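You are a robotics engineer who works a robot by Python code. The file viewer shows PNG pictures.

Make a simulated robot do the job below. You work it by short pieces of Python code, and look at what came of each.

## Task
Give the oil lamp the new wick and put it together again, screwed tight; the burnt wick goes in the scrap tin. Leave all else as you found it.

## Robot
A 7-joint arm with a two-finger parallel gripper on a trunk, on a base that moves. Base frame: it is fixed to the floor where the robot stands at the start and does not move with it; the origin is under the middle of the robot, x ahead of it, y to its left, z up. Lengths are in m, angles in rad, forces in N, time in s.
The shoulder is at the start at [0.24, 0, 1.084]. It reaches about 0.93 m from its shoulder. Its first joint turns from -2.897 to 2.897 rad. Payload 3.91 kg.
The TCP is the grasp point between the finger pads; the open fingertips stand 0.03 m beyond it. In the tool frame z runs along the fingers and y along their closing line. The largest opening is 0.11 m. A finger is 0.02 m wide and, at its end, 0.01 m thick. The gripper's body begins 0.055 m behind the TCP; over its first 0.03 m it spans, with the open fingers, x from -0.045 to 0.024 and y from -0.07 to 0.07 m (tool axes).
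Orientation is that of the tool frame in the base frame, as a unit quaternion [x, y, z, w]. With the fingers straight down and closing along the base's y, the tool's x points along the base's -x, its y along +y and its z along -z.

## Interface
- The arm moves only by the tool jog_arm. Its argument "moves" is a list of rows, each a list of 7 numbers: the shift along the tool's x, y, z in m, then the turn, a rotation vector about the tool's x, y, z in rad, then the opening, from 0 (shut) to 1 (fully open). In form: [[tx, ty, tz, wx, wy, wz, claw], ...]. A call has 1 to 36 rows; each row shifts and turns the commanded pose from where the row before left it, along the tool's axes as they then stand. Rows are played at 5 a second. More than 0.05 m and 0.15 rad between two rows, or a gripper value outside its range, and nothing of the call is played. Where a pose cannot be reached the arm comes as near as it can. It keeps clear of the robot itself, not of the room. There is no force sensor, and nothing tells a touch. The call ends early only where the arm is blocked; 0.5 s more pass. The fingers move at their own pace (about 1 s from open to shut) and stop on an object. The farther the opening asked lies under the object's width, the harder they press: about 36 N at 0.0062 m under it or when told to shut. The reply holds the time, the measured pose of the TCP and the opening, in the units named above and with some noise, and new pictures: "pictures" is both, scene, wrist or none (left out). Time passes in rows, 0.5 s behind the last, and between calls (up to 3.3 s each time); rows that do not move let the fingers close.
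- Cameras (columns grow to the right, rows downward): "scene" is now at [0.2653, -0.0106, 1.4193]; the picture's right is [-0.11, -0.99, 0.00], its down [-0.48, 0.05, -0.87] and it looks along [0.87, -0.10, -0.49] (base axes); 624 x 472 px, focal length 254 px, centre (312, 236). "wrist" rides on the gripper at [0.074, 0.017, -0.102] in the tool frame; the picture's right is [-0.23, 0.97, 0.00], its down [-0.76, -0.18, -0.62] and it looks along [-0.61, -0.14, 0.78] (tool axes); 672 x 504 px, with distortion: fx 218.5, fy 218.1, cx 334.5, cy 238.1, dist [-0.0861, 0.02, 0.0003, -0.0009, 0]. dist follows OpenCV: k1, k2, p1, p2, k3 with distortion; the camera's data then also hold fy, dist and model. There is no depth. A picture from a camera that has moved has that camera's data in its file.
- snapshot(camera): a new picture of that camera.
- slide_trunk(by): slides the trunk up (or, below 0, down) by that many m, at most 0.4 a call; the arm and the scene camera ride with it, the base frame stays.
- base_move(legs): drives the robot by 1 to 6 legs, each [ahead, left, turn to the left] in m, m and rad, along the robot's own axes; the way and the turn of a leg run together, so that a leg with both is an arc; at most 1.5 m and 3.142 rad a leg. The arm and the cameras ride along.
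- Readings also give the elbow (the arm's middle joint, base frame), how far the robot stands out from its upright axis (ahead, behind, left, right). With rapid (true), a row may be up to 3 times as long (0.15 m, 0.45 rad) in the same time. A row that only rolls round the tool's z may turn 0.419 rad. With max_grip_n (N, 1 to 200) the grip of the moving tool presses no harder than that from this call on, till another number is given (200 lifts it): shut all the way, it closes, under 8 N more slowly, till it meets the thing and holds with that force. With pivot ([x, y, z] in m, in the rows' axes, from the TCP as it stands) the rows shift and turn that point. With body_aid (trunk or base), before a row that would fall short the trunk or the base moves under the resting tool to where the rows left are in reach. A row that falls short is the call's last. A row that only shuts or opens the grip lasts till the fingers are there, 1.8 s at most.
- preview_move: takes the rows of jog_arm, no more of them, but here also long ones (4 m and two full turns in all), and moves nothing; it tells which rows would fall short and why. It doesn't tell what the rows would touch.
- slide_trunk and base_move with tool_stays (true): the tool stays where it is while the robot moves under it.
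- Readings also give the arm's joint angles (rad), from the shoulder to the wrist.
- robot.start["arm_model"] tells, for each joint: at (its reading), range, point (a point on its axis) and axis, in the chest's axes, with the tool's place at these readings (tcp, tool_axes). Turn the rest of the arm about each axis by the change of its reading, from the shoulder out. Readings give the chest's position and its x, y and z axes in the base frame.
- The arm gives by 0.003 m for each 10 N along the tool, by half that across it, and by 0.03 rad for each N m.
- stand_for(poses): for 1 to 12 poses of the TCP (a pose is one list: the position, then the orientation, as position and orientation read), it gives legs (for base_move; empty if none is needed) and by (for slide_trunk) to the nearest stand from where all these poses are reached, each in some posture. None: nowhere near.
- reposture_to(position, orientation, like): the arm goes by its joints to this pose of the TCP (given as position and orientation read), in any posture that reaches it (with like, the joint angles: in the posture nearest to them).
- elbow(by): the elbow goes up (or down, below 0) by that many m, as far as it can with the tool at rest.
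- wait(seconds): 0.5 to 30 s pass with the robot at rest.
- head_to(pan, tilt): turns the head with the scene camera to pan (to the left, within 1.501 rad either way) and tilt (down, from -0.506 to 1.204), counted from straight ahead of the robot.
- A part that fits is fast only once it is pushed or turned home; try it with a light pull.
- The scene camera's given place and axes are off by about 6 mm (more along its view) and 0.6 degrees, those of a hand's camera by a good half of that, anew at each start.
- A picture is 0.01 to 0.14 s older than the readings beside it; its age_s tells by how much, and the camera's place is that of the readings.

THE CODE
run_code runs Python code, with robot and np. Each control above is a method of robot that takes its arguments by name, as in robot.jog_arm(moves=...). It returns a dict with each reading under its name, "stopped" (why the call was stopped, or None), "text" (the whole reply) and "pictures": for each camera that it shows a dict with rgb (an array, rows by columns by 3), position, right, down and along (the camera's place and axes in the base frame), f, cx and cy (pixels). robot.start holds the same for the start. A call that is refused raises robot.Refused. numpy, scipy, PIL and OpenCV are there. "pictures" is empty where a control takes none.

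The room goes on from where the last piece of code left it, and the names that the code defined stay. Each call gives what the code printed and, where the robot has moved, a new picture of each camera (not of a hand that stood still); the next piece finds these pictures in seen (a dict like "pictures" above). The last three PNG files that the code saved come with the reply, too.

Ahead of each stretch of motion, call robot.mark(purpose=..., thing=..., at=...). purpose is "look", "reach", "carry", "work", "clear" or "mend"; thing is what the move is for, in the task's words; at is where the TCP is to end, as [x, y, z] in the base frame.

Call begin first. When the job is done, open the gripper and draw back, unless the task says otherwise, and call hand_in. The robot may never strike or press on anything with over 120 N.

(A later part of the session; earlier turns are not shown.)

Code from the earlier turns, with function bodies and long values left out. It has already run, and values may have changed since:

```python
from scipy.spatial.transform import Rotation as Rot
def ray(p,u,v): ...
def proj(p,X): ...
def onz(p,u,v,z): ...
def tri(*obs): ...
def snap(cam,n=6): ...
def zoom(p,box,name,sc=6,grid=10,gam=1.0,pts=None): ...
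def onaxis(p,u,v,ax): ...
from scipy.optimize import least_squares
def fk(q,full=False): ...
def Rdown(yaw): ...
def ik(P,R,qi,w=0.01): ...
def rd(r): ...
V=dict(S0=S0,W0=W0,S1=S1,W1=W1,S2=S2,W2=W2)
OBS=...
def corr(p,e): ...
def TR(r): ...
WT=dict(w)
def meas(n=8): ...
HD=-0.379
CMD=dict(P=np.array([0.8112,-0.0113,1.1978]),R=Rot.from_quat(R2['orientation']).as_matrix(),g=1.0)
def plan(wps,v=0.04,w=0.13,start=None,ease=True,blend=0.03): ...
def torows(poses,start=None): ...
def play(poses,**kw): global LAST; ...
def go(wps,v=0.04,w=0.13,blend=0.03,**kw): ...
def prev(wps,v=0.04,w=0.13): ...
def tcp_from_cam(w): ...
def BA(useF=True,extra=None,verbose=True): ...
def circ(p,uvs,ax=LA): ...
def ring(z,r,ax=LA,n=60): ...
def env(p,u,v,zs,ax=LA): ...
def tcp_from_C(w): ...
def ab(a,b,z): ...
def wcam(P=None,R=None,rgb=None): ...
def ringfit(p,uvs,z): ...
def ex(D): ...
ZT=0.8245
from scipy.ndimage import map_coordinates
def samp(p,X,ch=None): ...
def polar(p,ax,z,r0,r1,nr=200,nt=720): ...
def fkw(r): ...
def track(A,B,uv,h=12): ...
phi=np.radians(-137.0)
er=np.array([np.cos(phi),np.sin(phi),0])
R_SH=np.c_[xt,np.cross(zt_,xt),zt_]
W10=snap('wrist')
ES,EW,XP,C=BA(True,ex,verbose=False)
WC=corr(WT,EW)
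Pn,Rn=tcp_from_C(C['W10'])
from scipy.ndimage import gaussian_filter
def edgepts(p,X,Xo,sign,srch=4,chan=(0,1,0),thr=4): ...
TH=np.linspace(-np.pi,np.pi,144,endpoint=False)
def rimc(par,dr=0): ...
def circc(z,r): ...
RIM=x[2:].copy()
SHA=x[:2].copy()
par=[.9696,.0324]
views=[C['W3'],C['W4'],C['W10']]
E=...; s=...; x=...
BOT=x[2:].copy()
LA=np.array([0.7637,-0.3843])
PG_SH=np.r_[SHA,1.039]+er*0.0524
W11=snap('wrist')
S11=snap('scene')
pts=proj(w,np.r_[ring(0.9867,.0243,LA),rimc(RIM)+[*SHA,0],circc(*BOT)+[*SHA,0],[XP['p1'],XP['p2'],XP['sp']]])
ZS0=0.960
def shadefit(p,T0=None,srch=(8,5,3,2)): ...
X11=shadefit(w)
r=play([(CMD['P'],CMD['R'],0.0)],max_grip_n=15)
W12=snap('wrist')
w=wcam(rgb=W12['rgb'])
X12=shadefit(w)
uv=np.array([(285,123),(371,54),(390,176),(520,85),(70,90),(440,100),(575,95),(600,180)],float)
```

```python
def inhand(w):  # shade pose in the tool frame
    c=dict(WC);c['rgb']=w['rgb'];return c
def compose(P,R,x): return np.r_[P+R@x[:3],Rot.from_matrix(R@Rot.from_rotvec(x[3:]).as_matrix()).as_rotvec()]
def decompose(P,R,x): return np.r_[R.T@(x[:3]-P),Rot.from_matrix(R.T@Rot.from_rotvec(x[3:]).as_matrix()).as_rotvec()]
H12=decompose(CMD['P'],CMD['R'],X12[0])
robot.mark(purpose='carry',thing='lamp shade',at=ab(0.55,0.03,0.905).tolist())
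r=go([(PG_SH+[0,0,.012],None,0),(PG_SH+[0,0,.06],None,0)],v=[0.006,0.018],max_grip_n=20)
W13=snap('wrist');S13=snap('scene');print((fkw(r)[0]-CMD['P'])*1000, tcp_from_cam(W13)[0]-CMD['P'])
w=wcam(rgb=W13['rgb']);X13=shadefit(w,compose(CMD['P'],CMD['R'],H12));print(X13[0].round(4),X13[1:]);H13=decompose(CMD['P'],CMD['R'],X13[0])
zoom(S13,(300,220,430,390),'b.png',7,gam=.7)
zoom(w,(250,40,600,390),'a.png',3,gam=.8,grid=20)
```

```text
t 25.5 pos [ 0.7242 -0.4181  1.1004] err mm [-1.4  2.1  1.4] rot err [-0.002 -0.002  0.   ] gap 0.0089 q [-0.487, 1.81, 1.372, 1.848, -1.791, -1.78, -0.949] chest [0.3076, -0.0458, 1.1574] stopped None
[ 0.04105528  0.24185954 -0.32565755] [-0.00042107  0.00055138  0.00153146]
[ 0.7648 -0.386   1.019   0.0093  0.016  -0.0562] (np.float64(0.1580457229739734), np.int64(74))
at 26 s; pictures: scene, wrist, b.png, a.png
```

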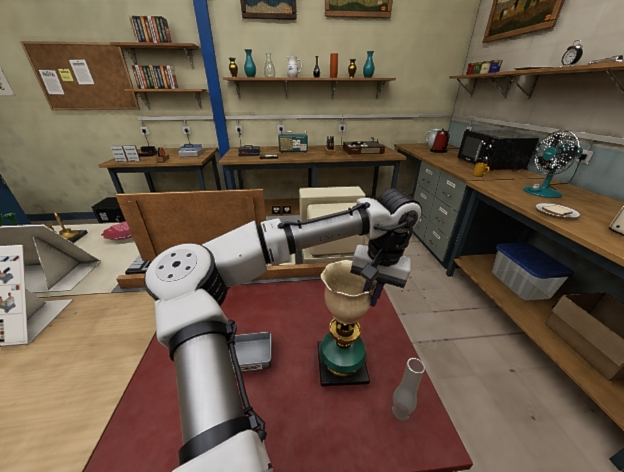

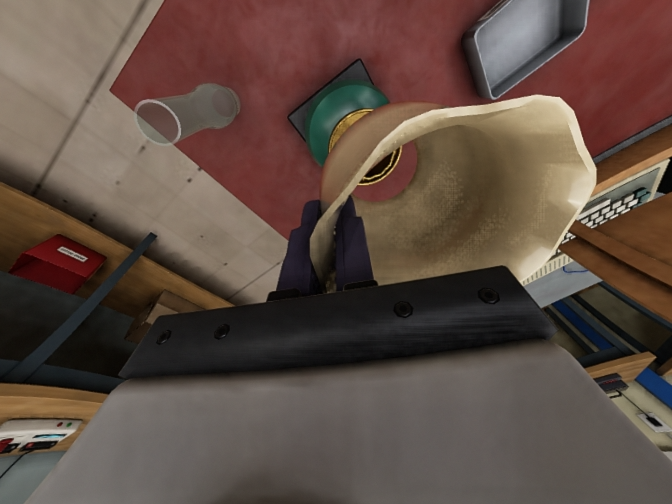

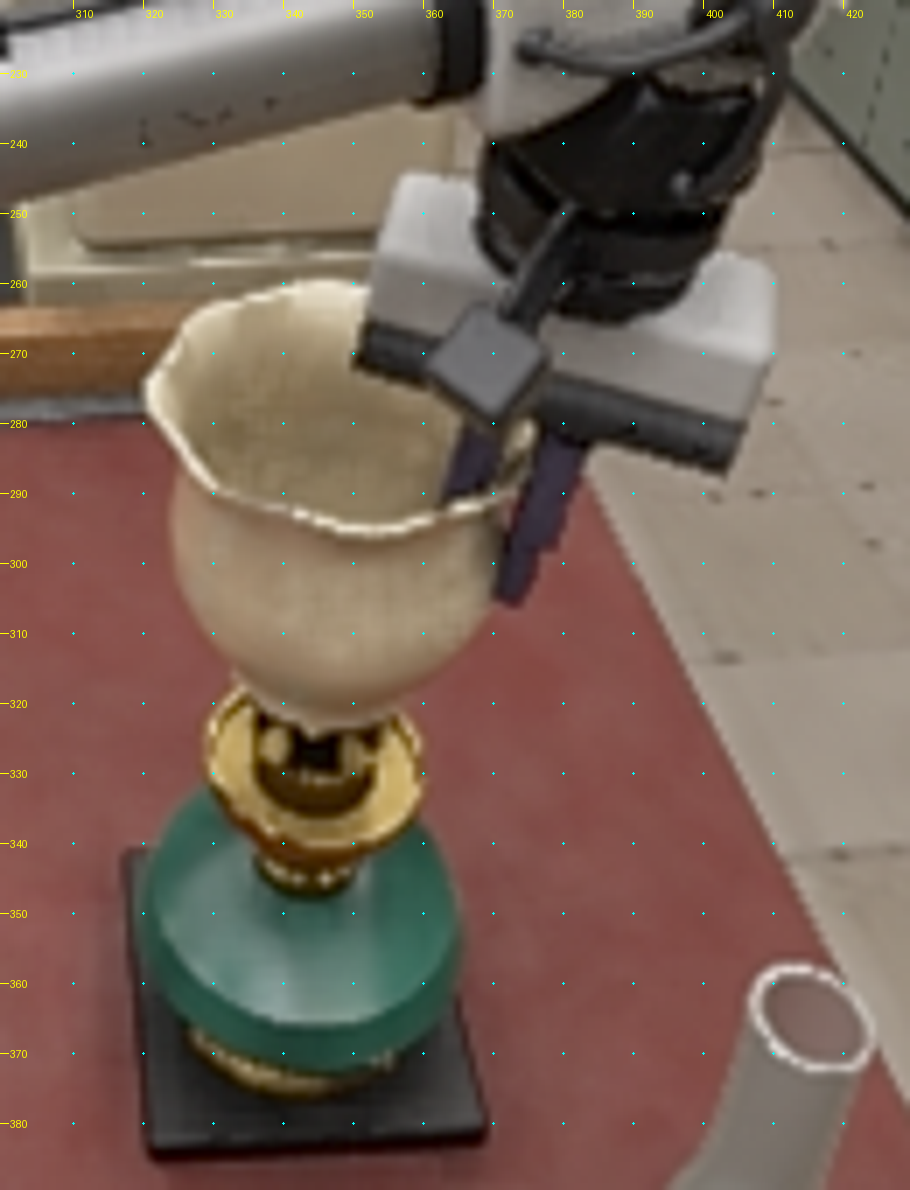

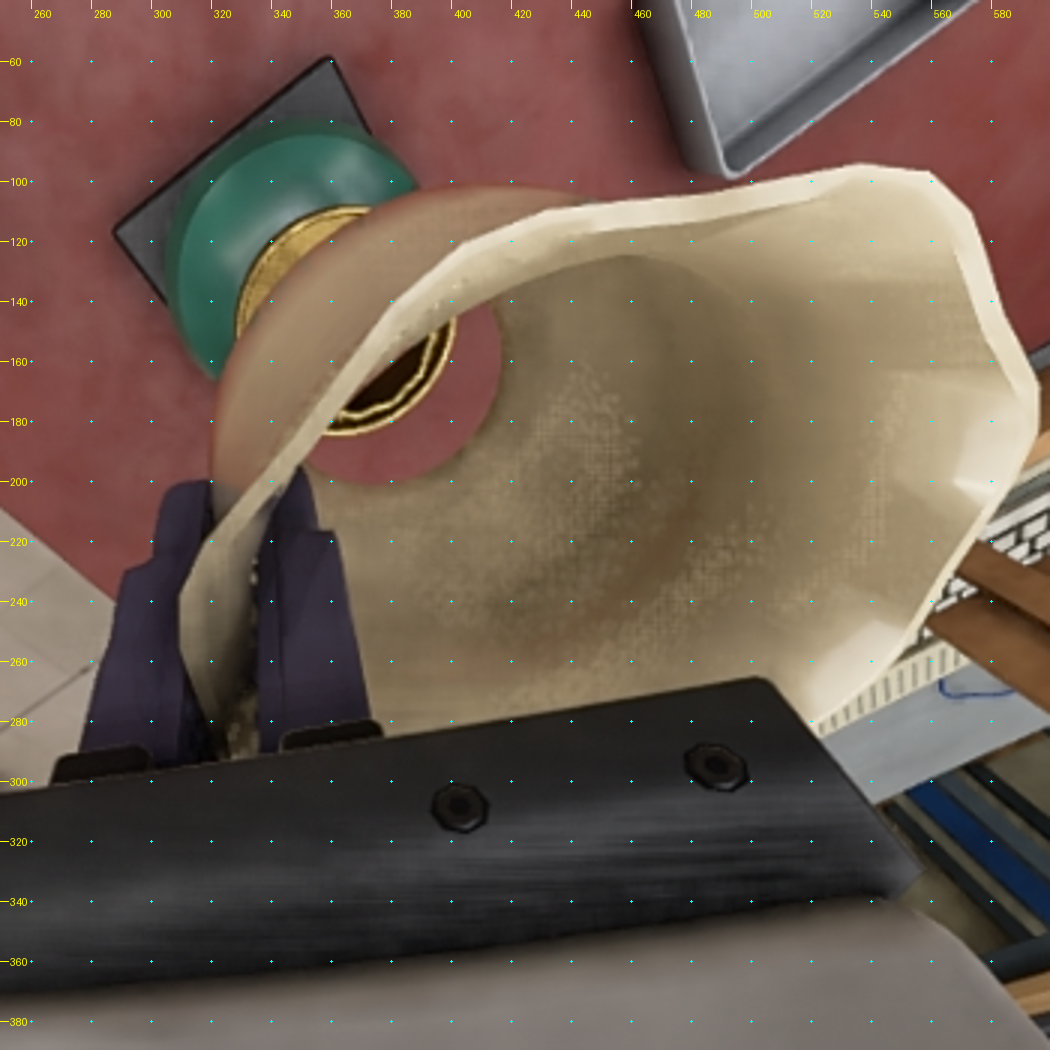

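```python
def tool_for(H,foot,yaw):
    Rs=Rot.from_rotvec([0,0,yaw]).as_matrix();R=Rs@Rot.from_rotvec(H[3:]).as_matrix().T
    return np.array(foot)-R@H[:3],R
PK_SH=ab(0.555,0.10,0)[:2]
Pp,Rp=tool_for(H13,np.r_[PK_SH,ZT-0.0035],-0.056)
P0=CMD['P'].copy()
wps=[(np.r_[P0[:2]*.45+Pp[:2]*.55,1.095],Rp,0),(Pp+[0,0,.10],Rp,0),(Pp+[0,0,.014],Rp,0),(Pp,Rp,0)]
vs=[.035,.035,.025,.004]
prev(wps,vs)
robot.mark(purpose='carry',thing='lamp shade',at=Pp.tolist())
r=go(wps,vs)
W14=snap('wrist');S14=snap('scene');print((fkw(r)[0]-CMD['P'])*1000, tcp_from_cam(W14)[0]-CMD['P'])
w=wcam(*TR(r),rgb=W14['rgb']);X14=shadefit(w,compose(*TR(r),H13));print(X14[0].round(4),X14[1:]);H14=decompose(*TR(r),X14[0]);print(H13.round(4),H14.round(4))
zoom(S14,(290,270,450,430),'b.png',7,gam=.7)
```

```text
every row is in reach
t 29.4 pos [ 0.687  -0.1348  0.9032] err mm [0.4 0.1 2.5] rot err [ 0.004  0.    -0.001] gap 0.0089 q [-1.41, 1.517, 1.766, 2.538, -1.281, -1.569, -0.702] chest [0.3069, -0.0448, 1.1637] stopped None
[0.04437859 0.93779827 2.84384612] [0.00120936 0.00065422 0.00137348]
[ 7.274e-01 -1.011e-01  8.236e-01  2.900e-03  3.000e-04 -5.580e-02] (np.float64(0.0968501387148793), np.int64(76))
[-1.7000e-03  4.2900e-02  8.5300e-02 -1.1463e+00 -2.8571e+00 -1.5400e-01] [-1.8000e-03  4.2800e-02  8.5300e-02 -1.1487e+00 -2.8568e+00 -1.5590e-01]
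at 29 s; pictures: scene, wrist, b.png
```

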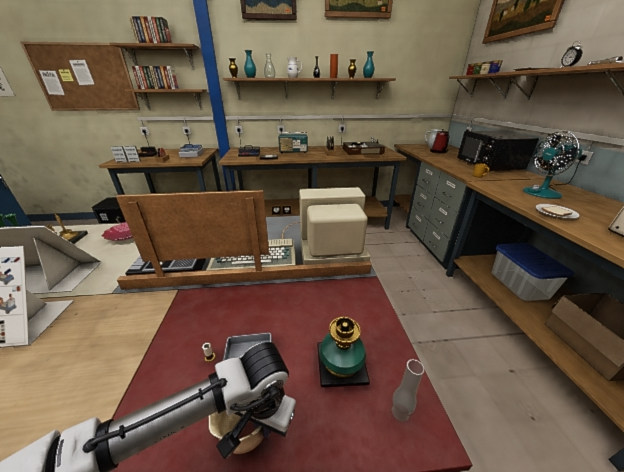

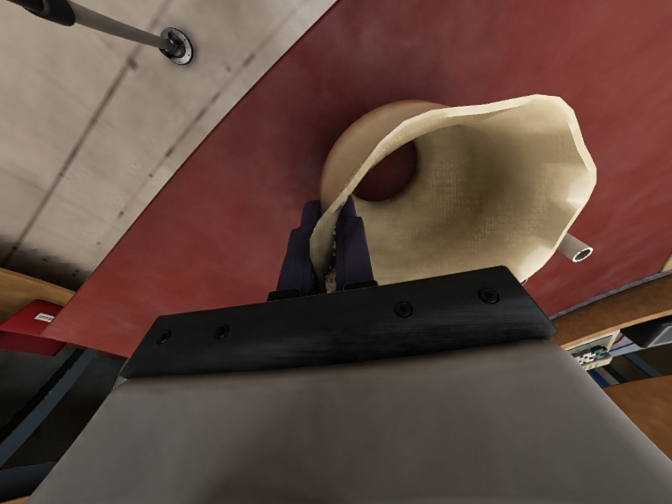

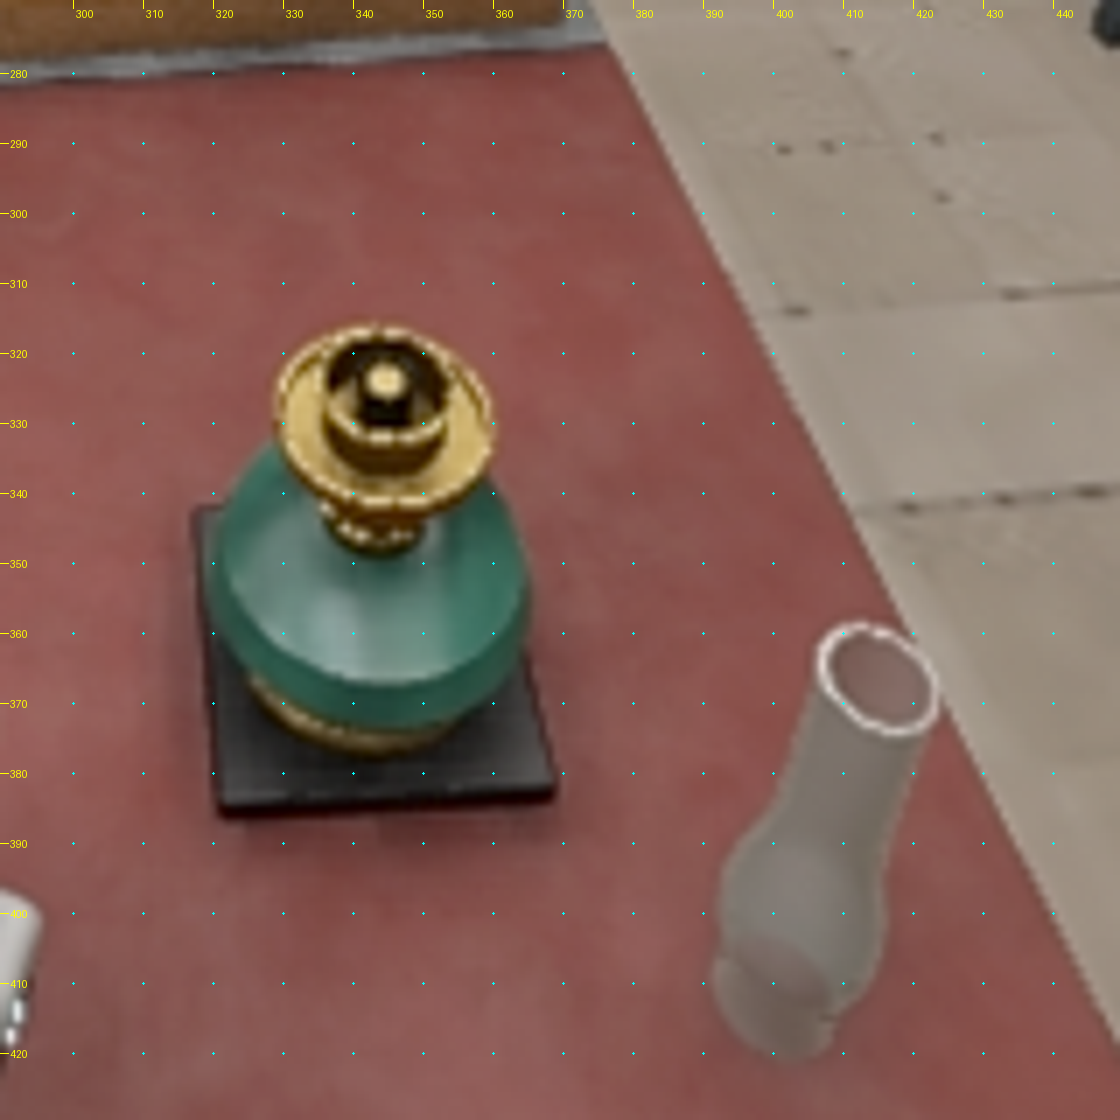

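```python
PARK_SH=dict(P=np.array(LAST['position']),R=CMD['R'].copy(),X=X14[0].copy(),W=W14,Pc=CMD['P'].copy())
P0=CMD['P'].copy();R0=CMD['R'].copy()
robot.mark(purpose='clear',thing='lamp shade',at=(P0-R0[:,2]*.09).tolist())
poses=[(P0+[0,0,.001],R0,0.27),(P0+[0,0,.002],R0,0.27),(P0+[0,0,.002],R0,0.27)]
st=dict(P=poses[-1][0],R=R0,g=.27)
poses+=plan([(P0-R0[:,2]*.09,R0,.27)],v=0.03,start=st)
r=play(poses)
yaw0=phi+np.pi/2
YB=HD-3.85   # burner start yaw
P1=CMD['P'].copy();PH=np.r_[LA,1.045]
wps=[(P1*.8+PH*.2+[0,0,.045],Rdown(yaw0+(YB-yaw0)*.3),.5),(P1*.35+PH*.65+[0,0,.04],Rdown(yaw0+(YB-yaw0)*.7),.8),(PH,Rdown(YB),.9)]
poses=plan(wps,v=.035,w=.14);print(len(poses))
print(robot.preview_move(moves=torows(poses))['text'])
```

```text
t 30.9 pos [ 0.6842 -0.1381  0.9478] err mm [  6.2   2.7 -42.3] rot err [ 0.004 -0.001 -0.001] gap 0.0299 q [-1.401, 1.557, 1.613, 2.56, -1.429, -1.625, -0.716] chest [0.3068, -0.0448, 1.1637] stopped None
26
every row is in reach
at 31 s; pictures: scene, wrist
```

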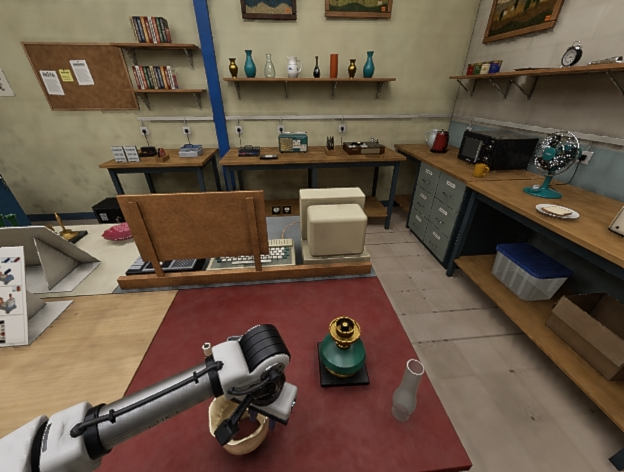

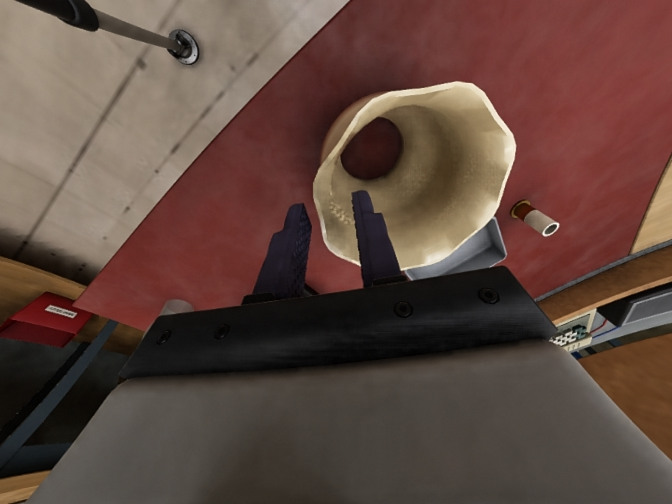

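```python
print(LAST['text'])
W15=snap('wrist')
Pm,Rm=TR(LAST);Pc,Rc=tcp_from_cam(W15);Pf,Rf=fkw(LAST);print(Pm,Pc,Pf)
CMD['P']=(Pm+Pc+Pf)/3
w=wcam(rgb=W15['rgb']);X15=shadefit(w,X14[0]);print(X15[0].round(4),X15[1:])
P1=CMD['P'].copy();R0=CMD['R'].copy()
fw=np.array([np.cos(HD),np.sin(HD),0])
Ra=Rot.from_rotvec(-R0[:,0]*0.0).as_matrix()@R0
for d in [0.004,0.008,0.015]:
    print(d);prev([(P1+[0,0,.035]+fw*d,R0,.27)],v=.02)
print(R0[:,0]@fw,R0[:,1]@fw)
```

```text
time_s: 30.9
position: [0.6842, -0.1381, 0.9478]
orientation: [0.398, 0.915, 0.051, 0.031]
finger_gap: 0.0299
joint angles: [-1.401, 1.557, 1.613, 2.56, -1.429, -1.625, -0.716]
elbow: [0.6182, 0.2049, 1.1569]
out of reach, approached as far as the arm can: row 6 (row 6: joint 4 at its end (1 is at the shoulder); short by 0.031 m and 0.0 rad)
joints allow a turn about the tool's z of: [3.665, -2.269]
trunk travel left (down, up): [-0.678, 0.004]
robot x, y, heading: [0.1744, 0.011, -0.379]
stands out: [0.568, 0.34, 0.411, 0.34]
chest position: [0.3068, -0.0448, 1.1637]
chest axes: [[0.929, -0.3701, -0.0001], [0.3701, 0.929, 0.0], [0.0001, 0.0, 1.0]]
head pan, tilt: [-0.112, 0.508]
[ 0.6842 -0.1381  0.9478] [ 0.6845627  -0.137415    0.94744503] [ 0.68405621 -0.13758727  0.94798891]
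[ 0.7263 -0.1011  0.8207 -0.001   0.0014 -0.0502] (np.float64(0.10063750087878864), np.int64(117))
0.004
every row is in reach
0.008
every row is in reach
0.015
every row is in reach
-0.9041309180989614 0.42229239571438243
at 31 s; pictures: scene, wrist
```

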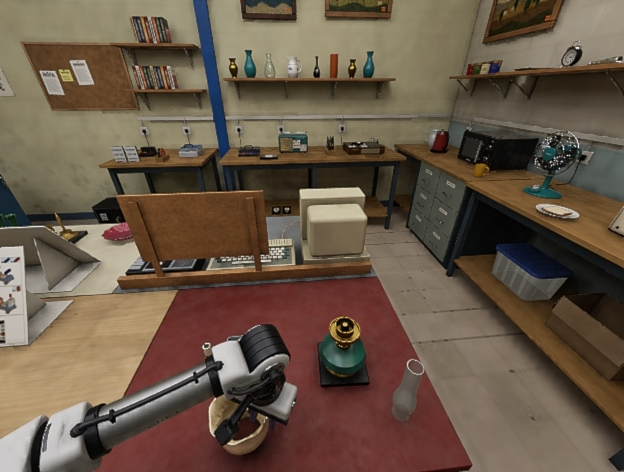

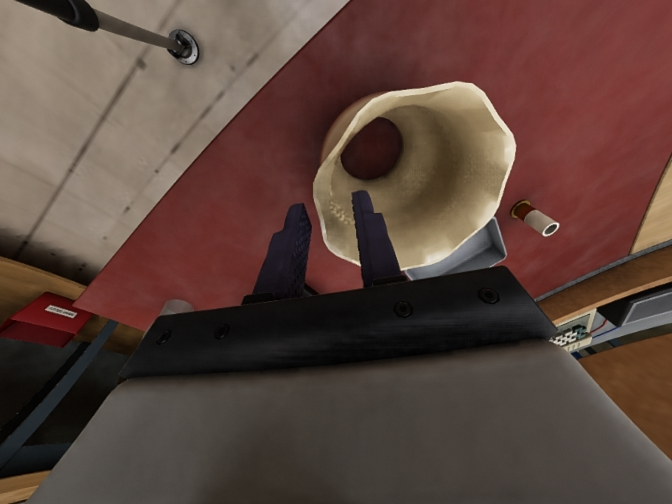

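```python
PARK_SH['X']=X15[0].copy()
Pa=P1+[0,0,.04]+fw*.008
wps=[(Pa,R0,.27),(P1*.72+PH*.28+[0,0,.06],Rdown(yaw0+(YB-yaw0)*.25),.5),(P1*.3+PH*.7+[0,0,.04],Rdown(yaw0+(YB-yaw0)*.7),.8),(PH,Rdown(YB),.9)]
poses=plan(wps,v=[.02,.035,.035,.035],w=.145);print(len(poses))
t=robot.preview_move(moves=torows(poses))['text'];print(t)
if 'every row is in reach' in t:
    robot.mark(purpose='reach',thing='lamp burner',at=[*LA,0.97])
    r=play(poses);print(r['text'])
    W16=snap('wrist');S16=snap('scene');print((fkw(r)[0]-CMD['P'])*1000, tcp_from_cam(W16)[0]-CMD['P'])
    w=wcam(*TR(r),rgb=W16['rgb'])
    pts=proj(w,np.r_[ring(0.9867,.0243,LA),[XP['p1'],XP['p2'],XP['p3'],XP['sp']]])
    zoom(w,(250,70,420,240),'a.png',7,gam=.8,pts=pts)
```

```text
27
every row is in reach
t 37.3 pos [ 0.7658 -0.3852  1.0453] err mm [ 2.1 -0.9  0.3] rot err [ 0.004  0.002 -0.006] gap 0.0985 q [-0.627, 1.616, 1.391, 1.88, -1.674, -1.73, 2.588] chest [0.3067, -0.045, 1.1662] stopped None
time_s: 37.3
position: [0.7658, -0.3852, 1.0453]
orientation: [0.854, -0.52, -0.002, -0.001]
finger_gap: 0.0985
joint angles: [-0.627, 1.616, 1.391, 1.88, -1.674, -1.73, 2.588]
elbow: [0.7553, -0.0284, 1.1897]
joints allow a turn about the tool's z of: [0.349, -5.76]
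trunk travel left (down, up): [-0.678, 0.004]
robot x, y, heading: [0.1744, 0.011, -0.379]
stands out: [0.758, 0.34, 0.34, 0.34]
chest position: [0.3067, -0.045, 1.1662]
chest axes: [[0.929, -0.3701, 0.0], [0.3701, 0.929, 0.0], [0.0, 0.0, 1.0]]
head pan, tilt: [-0.112, 0.508]
[ 0.94834854  0.62369192 -1.44318003] [ 0.00114749 -0.00109373 -0.00068477]
at 37 s; pictures: scene, wrist, a.png
```

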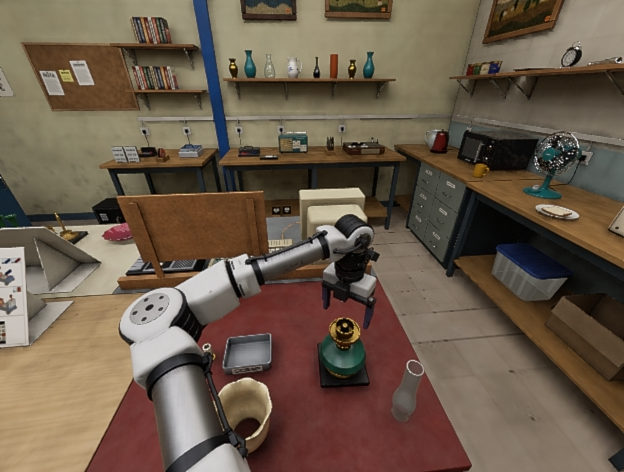

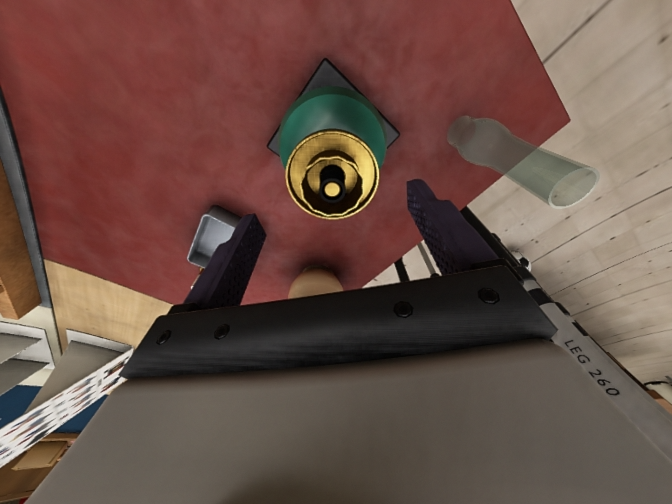

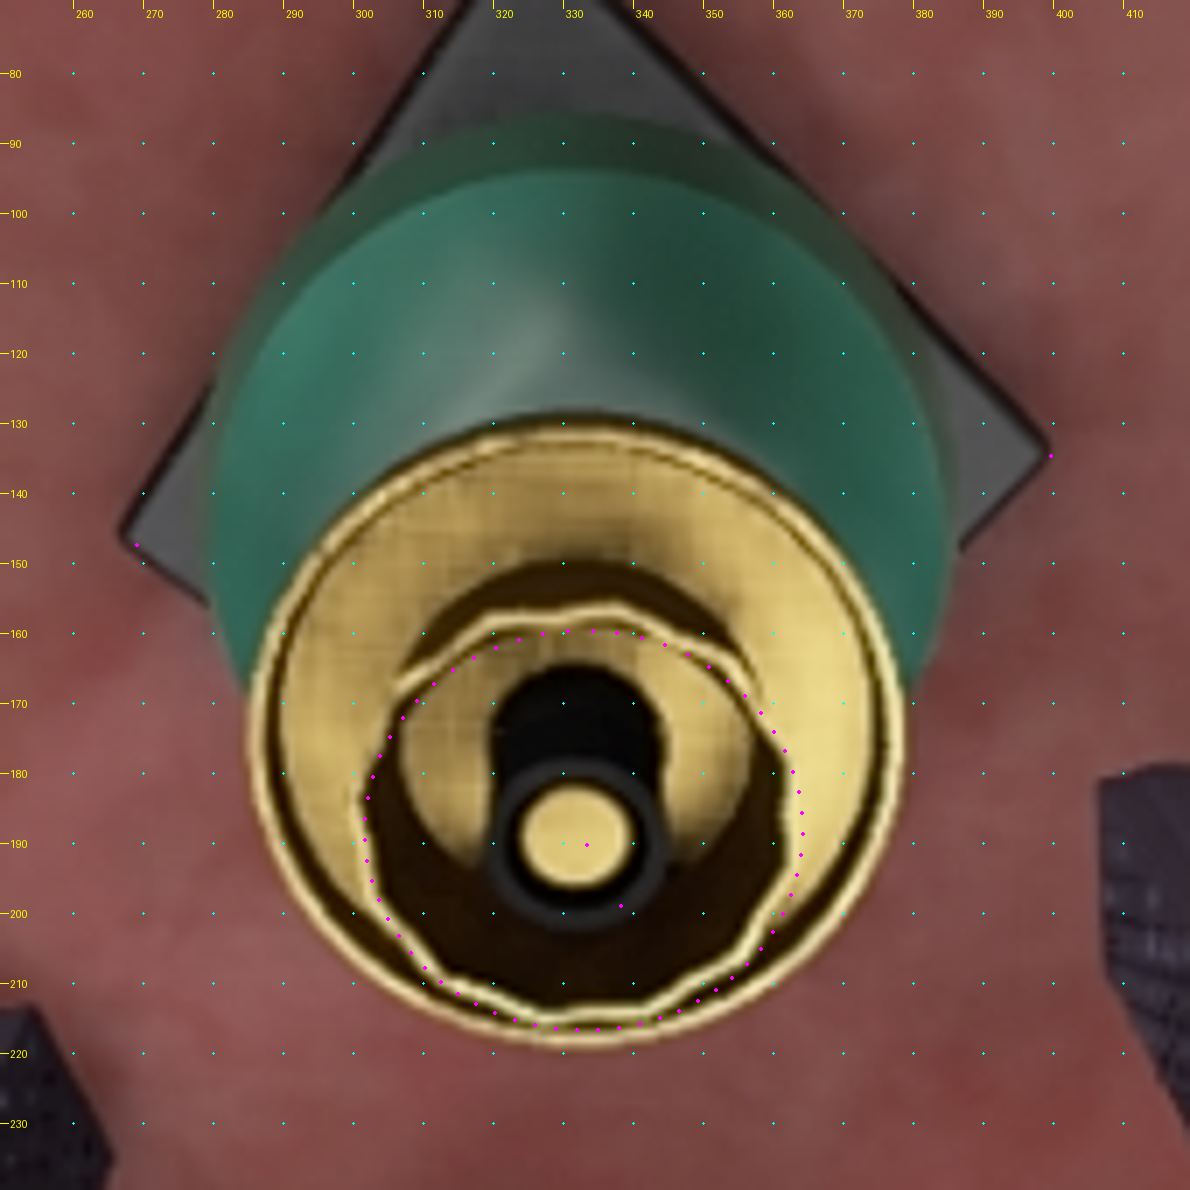

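```python
V['W16']=W16
OBS['p3']['W16']=(267,146);OBS['p1']['W16']=(399.5,133.8);OBS['sp']['W16']=(331.8,189.0)
zoom(W16,(550,100,590,140),'b.png',12)
ES,EW,XP,C=BA(True,ex,verbose=True);WC=corr(WT,EW)
Pn,Rn=tcp_from_C(C['W16']);print((Pn-CMD['P']).round(4),Rot.from_matrix(Rn@CMD['R'].T).as_rotvec().round(4))
def cfit(p,c,z,r,sign,chan,sr=(3,2,1.5),thr=8,mask=None):
    x=np.r_[c,r]
    for s_ in sr:
        e,n,ok=edgepts(p,circc(z,x[2])+[*x[:2],0],circc(z,x[2]+.002)+[*x[:2],0],sign,s_,chan=chan,thr=thr)
        if mask is not None: ok&=mask(e)
        s=least_squares(lambda x:((proj(p,circc(z,x[2])+[*x[:2],0])-e)*n).sum(1)[ok],x,loss='soft_l1',f_scale=.3,x_scale=1e-3);x=s.x
    return x,np.median(abs(s.fun)),ok.sum()
for z in [.966,.969,.972]: print(z,cfit(C['W16'],LA,z,.0385,-1,(1,0,0)))
for z in [.984,.987,.990]: print(z,cfit(C['W16'],LA,z,.006,-1,(1,0,0)),cfit(C['W10'],LA,z,.006,-1,(1,0,0)))
print(circ(C['W16'],[(319,190),(345,190),(332,178),(332,202.6)],XP['sp'][:2]))
```

```text
cost 44.99829579868847 es [ 0.001   0.0038 -0.0068 -0.0143  0.0075  0.0022] ew [ 0.0027 -0.0025  0.0042  0.0021  0.0032  0.0011] [0.0002 0.0013 0.0018 0.0018 0.0012 0.0011] [-0.0006 -0.0027  0.0007]
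p1 [ 0.6801 -0.4146  0.8356] [0.0004 0.0004 0.0022] {'S0': [-0.5, -0.1], 'W0': [-0.2, 0.2], 'S1': [0.1, -0.2], 'W1': [-0.1, -0.0], 'S2': [-0.0, 0.1], 'W2': [-0.2, -0.3], 'W3': [-0.6, -0.0], 'W4': [-0.5, -0.2], 'W7': [0.7, 0.3], 'S7': [0.1, 0.2], 'W10': [-0.2, 0.2], 'W16': [-0.4, -0.1]}
p2 [ 0.7347 -0.3009  0.8358] [0.0005 0.0004 0.0022] {'S0': [0.3, -0.2], 'W0': [0.0, -0.3], 'S1': [0.2, 0.1], 'W1': [-0.2, -0.5], 'S2': [0.1, 0.2], 'W2': [-0.1, -0.2], 'W3': [0.6, -0.2], 'W4': [0.5, -0.0], 'W7': [-0.5, 0.1], 'S7': [0.2, 0.1], 'W10': [0.4, 0.4]}
p3 [ 0.8471 -0.3555  0.8359] [0.0005 0.0005 0.0022] {'S0': [0.5, -0.1], 'W0': [0.2, 0.4], 'S1': [0.2, 0.2], 'W1': [0.4, -0.1], 'S2': [0.7, 0.1], 'W2': [0.8, 0.1], 'W16': [0.3, 0.1]}
wt [ 0.9625 -0.0593  0.8742] [0.0007 0.0006 0.0023] {'S0': [-0.1, 0.1], 'W1': [-0.1, -0.1], 'S1': [-0.1, -0.1], 'S2': [-0.1, 0.3], 'W2': [-0.2, 0.1], 'W3': [0.3, 0.0], 'W4': [-0.1, 0.1]}
wb [ 0.9624 -0.0593  0.8257] [0.0007 0.0006 0.0023] {'S0': [0.0, 0.1], 'W0': [0.4, 0.1], 'W1': [-0.2, 0.2], 'S1': [-0.1, 0.0], 'S2': [-0.1, -0.3], 'W2': [-0.2, -0.4], 'W3': [-0.0, 0.1], 'W4': [0.0, 0.1]}
ct [ 0.7638 -0.3845  1.1406] [0.0006 0.0005 0.0022] {'S0': [0.3, -0.5], 'S1': [-0.1, 0.2], 'S2': [-0.3, -0.3], 'W2': [0.2, 0.2], 'W3': [-0.2, -0.1], 'W4': [-0.0, -0.1]}
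lab1 [ 0.8818 -0.1065  0.8483] [0.001  0.0008 0.0025] {'S0': [0.2, 0.3], 'S1': [-0.2, -0.2], 'W1': [-0.0, -0.1], 'S2': [-0.0, -0.1]}
lab2 [ 0.8513 -0.182   0.8483] [0.001  0.0008 0.0025] {'S0': [-0.0, 0.5], 'S1': [-0.1, 0.0], 'W1': [-0.2, 0.4], 'S2': [-0.3, 0.0]}
tc [0.7566 0.2356 0.8174] [0.0028 0.001  0.0045] {'S0': [0.0, -0.1], 'W0': [0.0, -0.1]}
sp [ 0.7638 -0.3848  0.9852] [0.0004 0.0004 0.0022] {'W3': [-0.3, 0.2], 'W4': [-0.1, 0.1], 'W10': [0.1, -0.3], 'W16': [0.0, -0.0]}
p1b [ 0.6795 -0.4153  0.824 ] [0.0005 0.0006 0.0022] {'W7': [0.2, -0.2], 'S0': [-0.5, 0.3], 'W0': [-0.1, -0.1], 'S1': [0.1, -0.3], 'W1': [0.3, 0.4], 'S7': [0.4, 0.1]}
p2b [ 0.7343 -0.3008  0.824 ] [0.0006 0.0006 0.0022] {'W7': [0.0, 0.2], 'S1': [0.1, 0.1], 'W1': [0.0, -0.0], 'S7': [-0.1, 0.0]}
tr [ 0.4478 -0.4974  0.8237] [0.0008 0.0008 0.0024] {'W7': [-0.3, -0.0], 'S7': [-0.5, -0.0]}
cb [ 0.5913 -0.4412  0.8414] [0.0011 0.0011 0.0043] {'W7': [-0.1, -0.1], 'S7': [-0.2, -0.2]}
[ 0.0012 -0.0008 -0.0009] [ 0.0032  0.0053 -0.0047]
0.966 (array([ 0.76349777, -0.38381566,  0.03954966]), np.float64(0.003070594922202911), np.int64(144))
0.969 (array([ 0.76380765, -0.38509222,  0.03887024]), np.float64(0.050006949622566146), np.int64(144))
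0.972 (array([ 0.76411438, -0.38636905,  0.0381902 ]), np.float64(0.019374357661989014), np.int64(144))
0.984 (array([ 0.7636419 , -0.38408885,  0.0058005 ]), np.float64(0.0022341618344267795), np.int64(144)) (array([ 0.76455767, -0.38515727,  0.00585373]), np.float64(0.023926249930422763), np.int64(144))
0.987 (array([ 0.76398298, -0.38550718,  0.00568921]), np.float64(0.005694494580592945), np.int64(144)) (array([ 0.76343855, -0.38491779,  0.00577531]), np.float64(0.004474434633292199), np.int64(144))
0.99 (array([ 0.76432564, -0.38692333,  0.00557692]), np.float64(0.012231449103851776), np.int64(144)) (array([ 0.76232174, -0.38466901,  0.00570121]), np.float64(0.0033491592143073947), np.int64(144))
(array([0.9882, 0.0101]), np.float64(0.0004))
at 37 s; pictures: b.png
```

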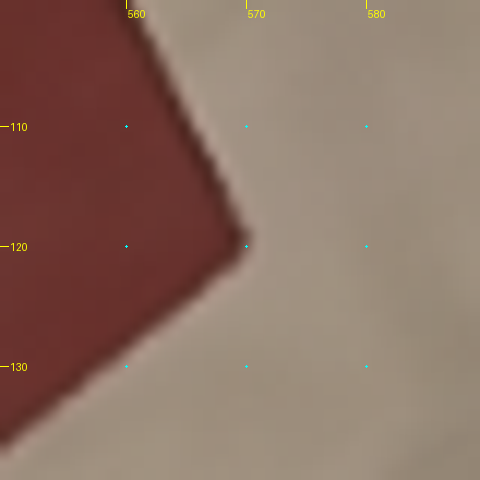

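```python
LA=np.array([0.7637,-0.3848]);ZT=0.824
CMD['P']=Pn.copy();CMD['R']=Rn.copy()
PG_B=np.r_[LA,0.969]
r=go([(PG_B,Rdown(YB),0.86)],v=0.022)
def locate(W,marks=('p1','p2','p3'),extra=(),P=None,R=None,show=True):
    pass
W17=snap('wrist');print((fkw(r)[0]-CMD['P'])*1000, tcp_from_cam(W17)[0]-CMD['P'])
w=wcam(rgb=W17['rgb'])
print(cfit(w,LA,.9683,.039,-1,(1,0,0),mask=lambda e:e[:,1]<255),cfit(w,LA,.9855,.0058,-1,(1,0,0),sr=(5,2,1.5)))
pts=proj(w,np.r_[ring(0.9683,.039,LA),ring(.9855,.0058,LA),[XP['p1'],XP['p2'],XP['p3'],XP['sp']]])
zoom(w,(220,50,450,310),'a.png',5,gam=.8,pts=pts)
```

```text
t 38.8 pos [ 0.7631 -0.3853  0.9684] err mm [-0.6 -0.5 -0.6] rot err [-0.    -0.004  0.008] gap 0.0952 q [-0.637, 1.506, 1.508, 1.913, -1.527, -1.651, 2.574] chest [0.3067, -0.0449, 1.1662] stopped None
[-0.69003326 -0.33996975 -1.21020612] [ 0.00027014 -0.00296023 -0.00026155]
(array([ 0.76341899, -0.38298639,  0.03930601]), np.float64(0.10018429746989249), np.int64(78)) (array([ 0.76343165, -0.38259185,  0.00582772]), np.float64(0.1981881108097442), np.int64(143))
at 39 s; pictures: scene, wrist, a.png
```

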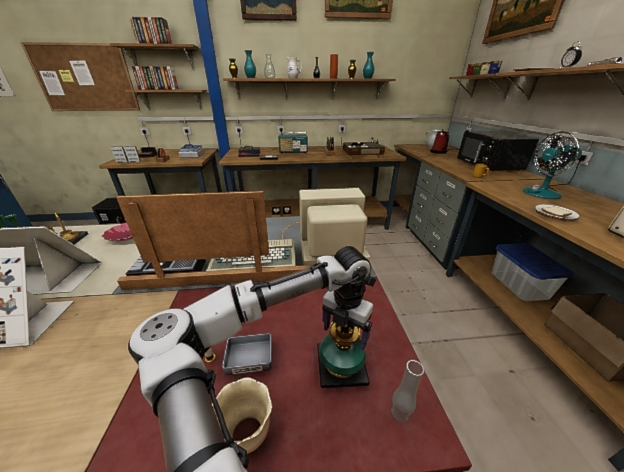

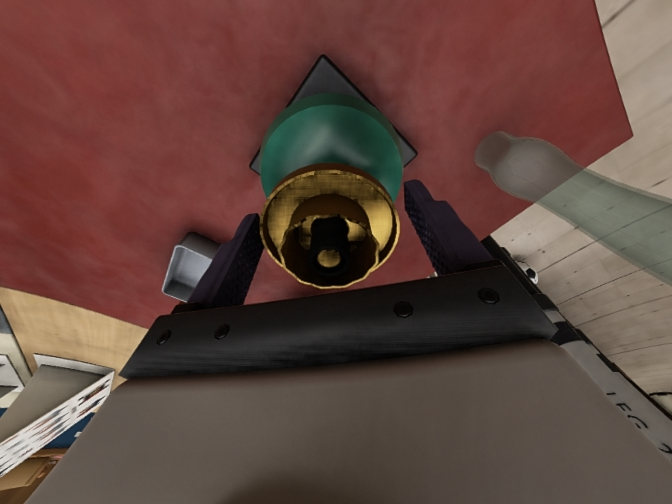

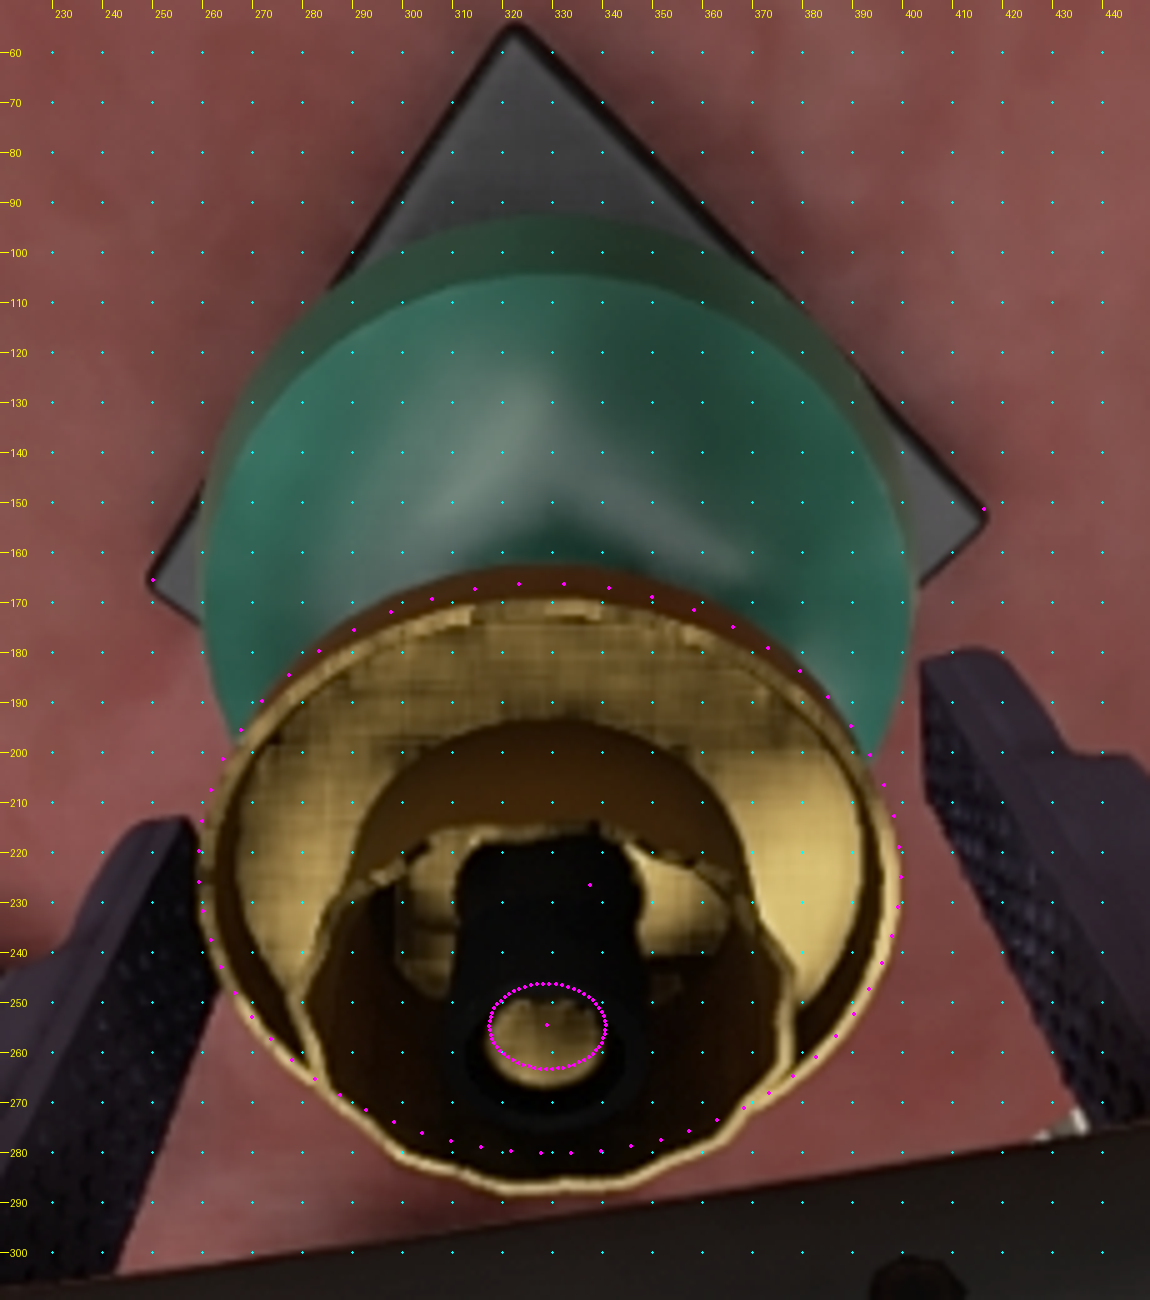

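```python
XP['p4']=XP['p1']+XP['p3']-XP['p2']
def loc(W,r,pts=(),circs=(),verbose=True):
    Pm,Rm=TR(r);Pc,Rc=tcp_from_cam(W);Pf,Rf=fkw(r)
    P0=(Pm+Pc+Pf)/3;R0=Rot.from_matrix([Rm,Rc,Rf]).mean().as_matrix()
    cam=lambda x:wcam(P0+x[:3],Rot.from_rotvec(x[3:]).as_matrix()@R0,W['rgb'])
    x=np.zeros(6)
    for sr in (5,2.5,1.5):
        E=[]
        for c in circs:
            X=circc(c['z'],c['r'])+[*c.get('c',LA),0];Xo=circc(c['z'],c['r']+.002)+[*c.get('c',LA),0]
            e,n,ok=edgepts(cam(x),X,Xo,c['s'],min(sr,c.get('sr',9)),chan=c['ch'],thr=c.get('thr',8))
            if 'm' in c: ok&=c['m'](e)
            E.append((X,e,n,ok))
        def f(x):
            w=cam(x);rr=[x/[.001,.001,.001,.0015,.0015,.0015]]
            for X,uv in pts: rr.append((proj(w,X)[0]-uv)/.5)
            for X,e,n,ok in E: rr.append(((proj(w,X)-e)*n).sum(1)[ok]/1.2)
            return np.concatenate(rr)
        s=least_squares(f,x,x_scale=1e-3,loss='soft_l1',f_scale=1.5);x=s.x
    P,R=P0+x[:3],Rot.from_rotvec(x[3:]).as_matrix()@R0
    if verbose:
        w=cam(x)
        print('loc',P.round(4),'-cmd mm',((P-CMD['P'])*1e3).round(1),'rot',Rot.from_matrix(R@CMD['R'].T).as_rotvec().round(4),'vs readings',(x*1e3).round(1))
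        print('  res',[(proj(w,X)[0]-uv).round(1).tolist() for X,uv in pts],[(int(ok.sum()),float(np.abs(((proj(w,X)-e)*n).sum(1)[ok]).mean().round(2))) for X,e,n,ok in E])
    return P,R
for z in [.900,.905,.910]: print(z,cfit(C['W16'],LA,z,.056,-1,(0,1,0),sr=(5,2,2),thr=4,mask=lambda e:e[:,1]<125))
cRING=dict(z=.9683,r=.039,s=-1,ch=(1,0,0),m=lambda e:e[:,1]<255)
cPOST=dict(z=.9855,r=.0058,s=-1,ch=(1,0,0))
Pn,Rn=loc(W17,LAST,[(XP['p3'],(249.6,165.6)),(XP['p1'],(416.8,153)),(XP['p4'],(322.5,55))],[cRING,cPOST])
print('axis in tool',Rn.T@(np.r_[LA,.964]-Pn))
```

```text
0.9 (array([ 0.7638717 , -0.38579022,  0.05707943]), np.float64(0.01624840636519884), np.int64(47))
0.905 (array([ 0.76423119, -0.38728194,  0.0559044 ]), np.float64(0.09098074904193498), np.int64(47))
0.91 (array([ 0.76459115, -0.38878442,  0.05472126]), np.float64(0.07884491372087998), np.int64(47))
loc [ 0.7638 -0.386   0.968 ] -cmd mm [ 0.1 -1.2 -1. ] rot [ 0.0001 -0.0023  0.0044] vs readings [ 0.4  0.1 -0.3  0.6  1.  -0.3]
  res [[0.4, 0.9], [-0.4, 0.2], [0.9, -0.2]] [(78, 0.16), (143, 0.34)]
axis in tool [-0.00110249 -0.0004688   0.00401398]
at 39 s; pictures: none, as the robot has not moved
```

```python
CMD['P']=Pn.copy();CMD['R']=Rn.copy()
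PG_B=np.r_[LA,0.968]
r=play([(PG_B,Rdown(YB),0.76),(PG_B,Rdown(YB),0.0)],max_grip_n=200)
W18=snap('wrist');R18=r
robot.mark(purpose='work',thing='lamp burner',at=PG_B.tolist())
yaw=YB
poses=[(PG_B+[0,0,.0002*i/5],Rdown(YB+a),0) for i,a in enumerate([.04,.12,.22,.34,.46,.55])]
r=play(poses);yaw=YB+.55
W19=snap('wrist');S19=snap('scene');print((fkw(r)[0]-CMD['P'])*1000, tcp_from_cam(W19)[0]-CMD['P'])
w=wcam(*TR(r),rgb=W19['rgb'])
pts=proj(w,np.r_[ring(0.9683,.039,LA),ring(.9855,.0058,LA),[XP['p1'],XP['p2'],XP['p3'],XP['p4']]])
zoom(w,(220,50,450,310),'a.png',4,gam=.8,pts=pts)
zoom(W18,(220,50,450,310),'b.png',4,gam=.8)
```

```text
t 40.1 pos [ 0.7632 -0.3847  0.9681] err mm [-0.5  0.1  0.1] rot err [-0.    -0.004  0.002] gap 0.0772 q [-0.641, 1.504, 1.506, 1.916, -1.525, -1.653, 2.576] chest [0.3066, -0.0449, 1.1662] stopped None
t 41.7 pos [ 0.763  -0.3849  0.9682] err mm [-0.7 -0.1  0. ] rot err [ 0.001 -0.004  0.005] gap 0.0772 q [-0.639, 1.485, 1.499, 1.916, -1.51, -1.667, 2.025] chest [0.3053, -0.0453, 1.1682] stopped None
[-2.20272124  0.37868725 -0.65382292] [-0.0006409  -0.00038754  0.00068085]
at 42 s; pictures: scene, wrist, a.png, b.png
```

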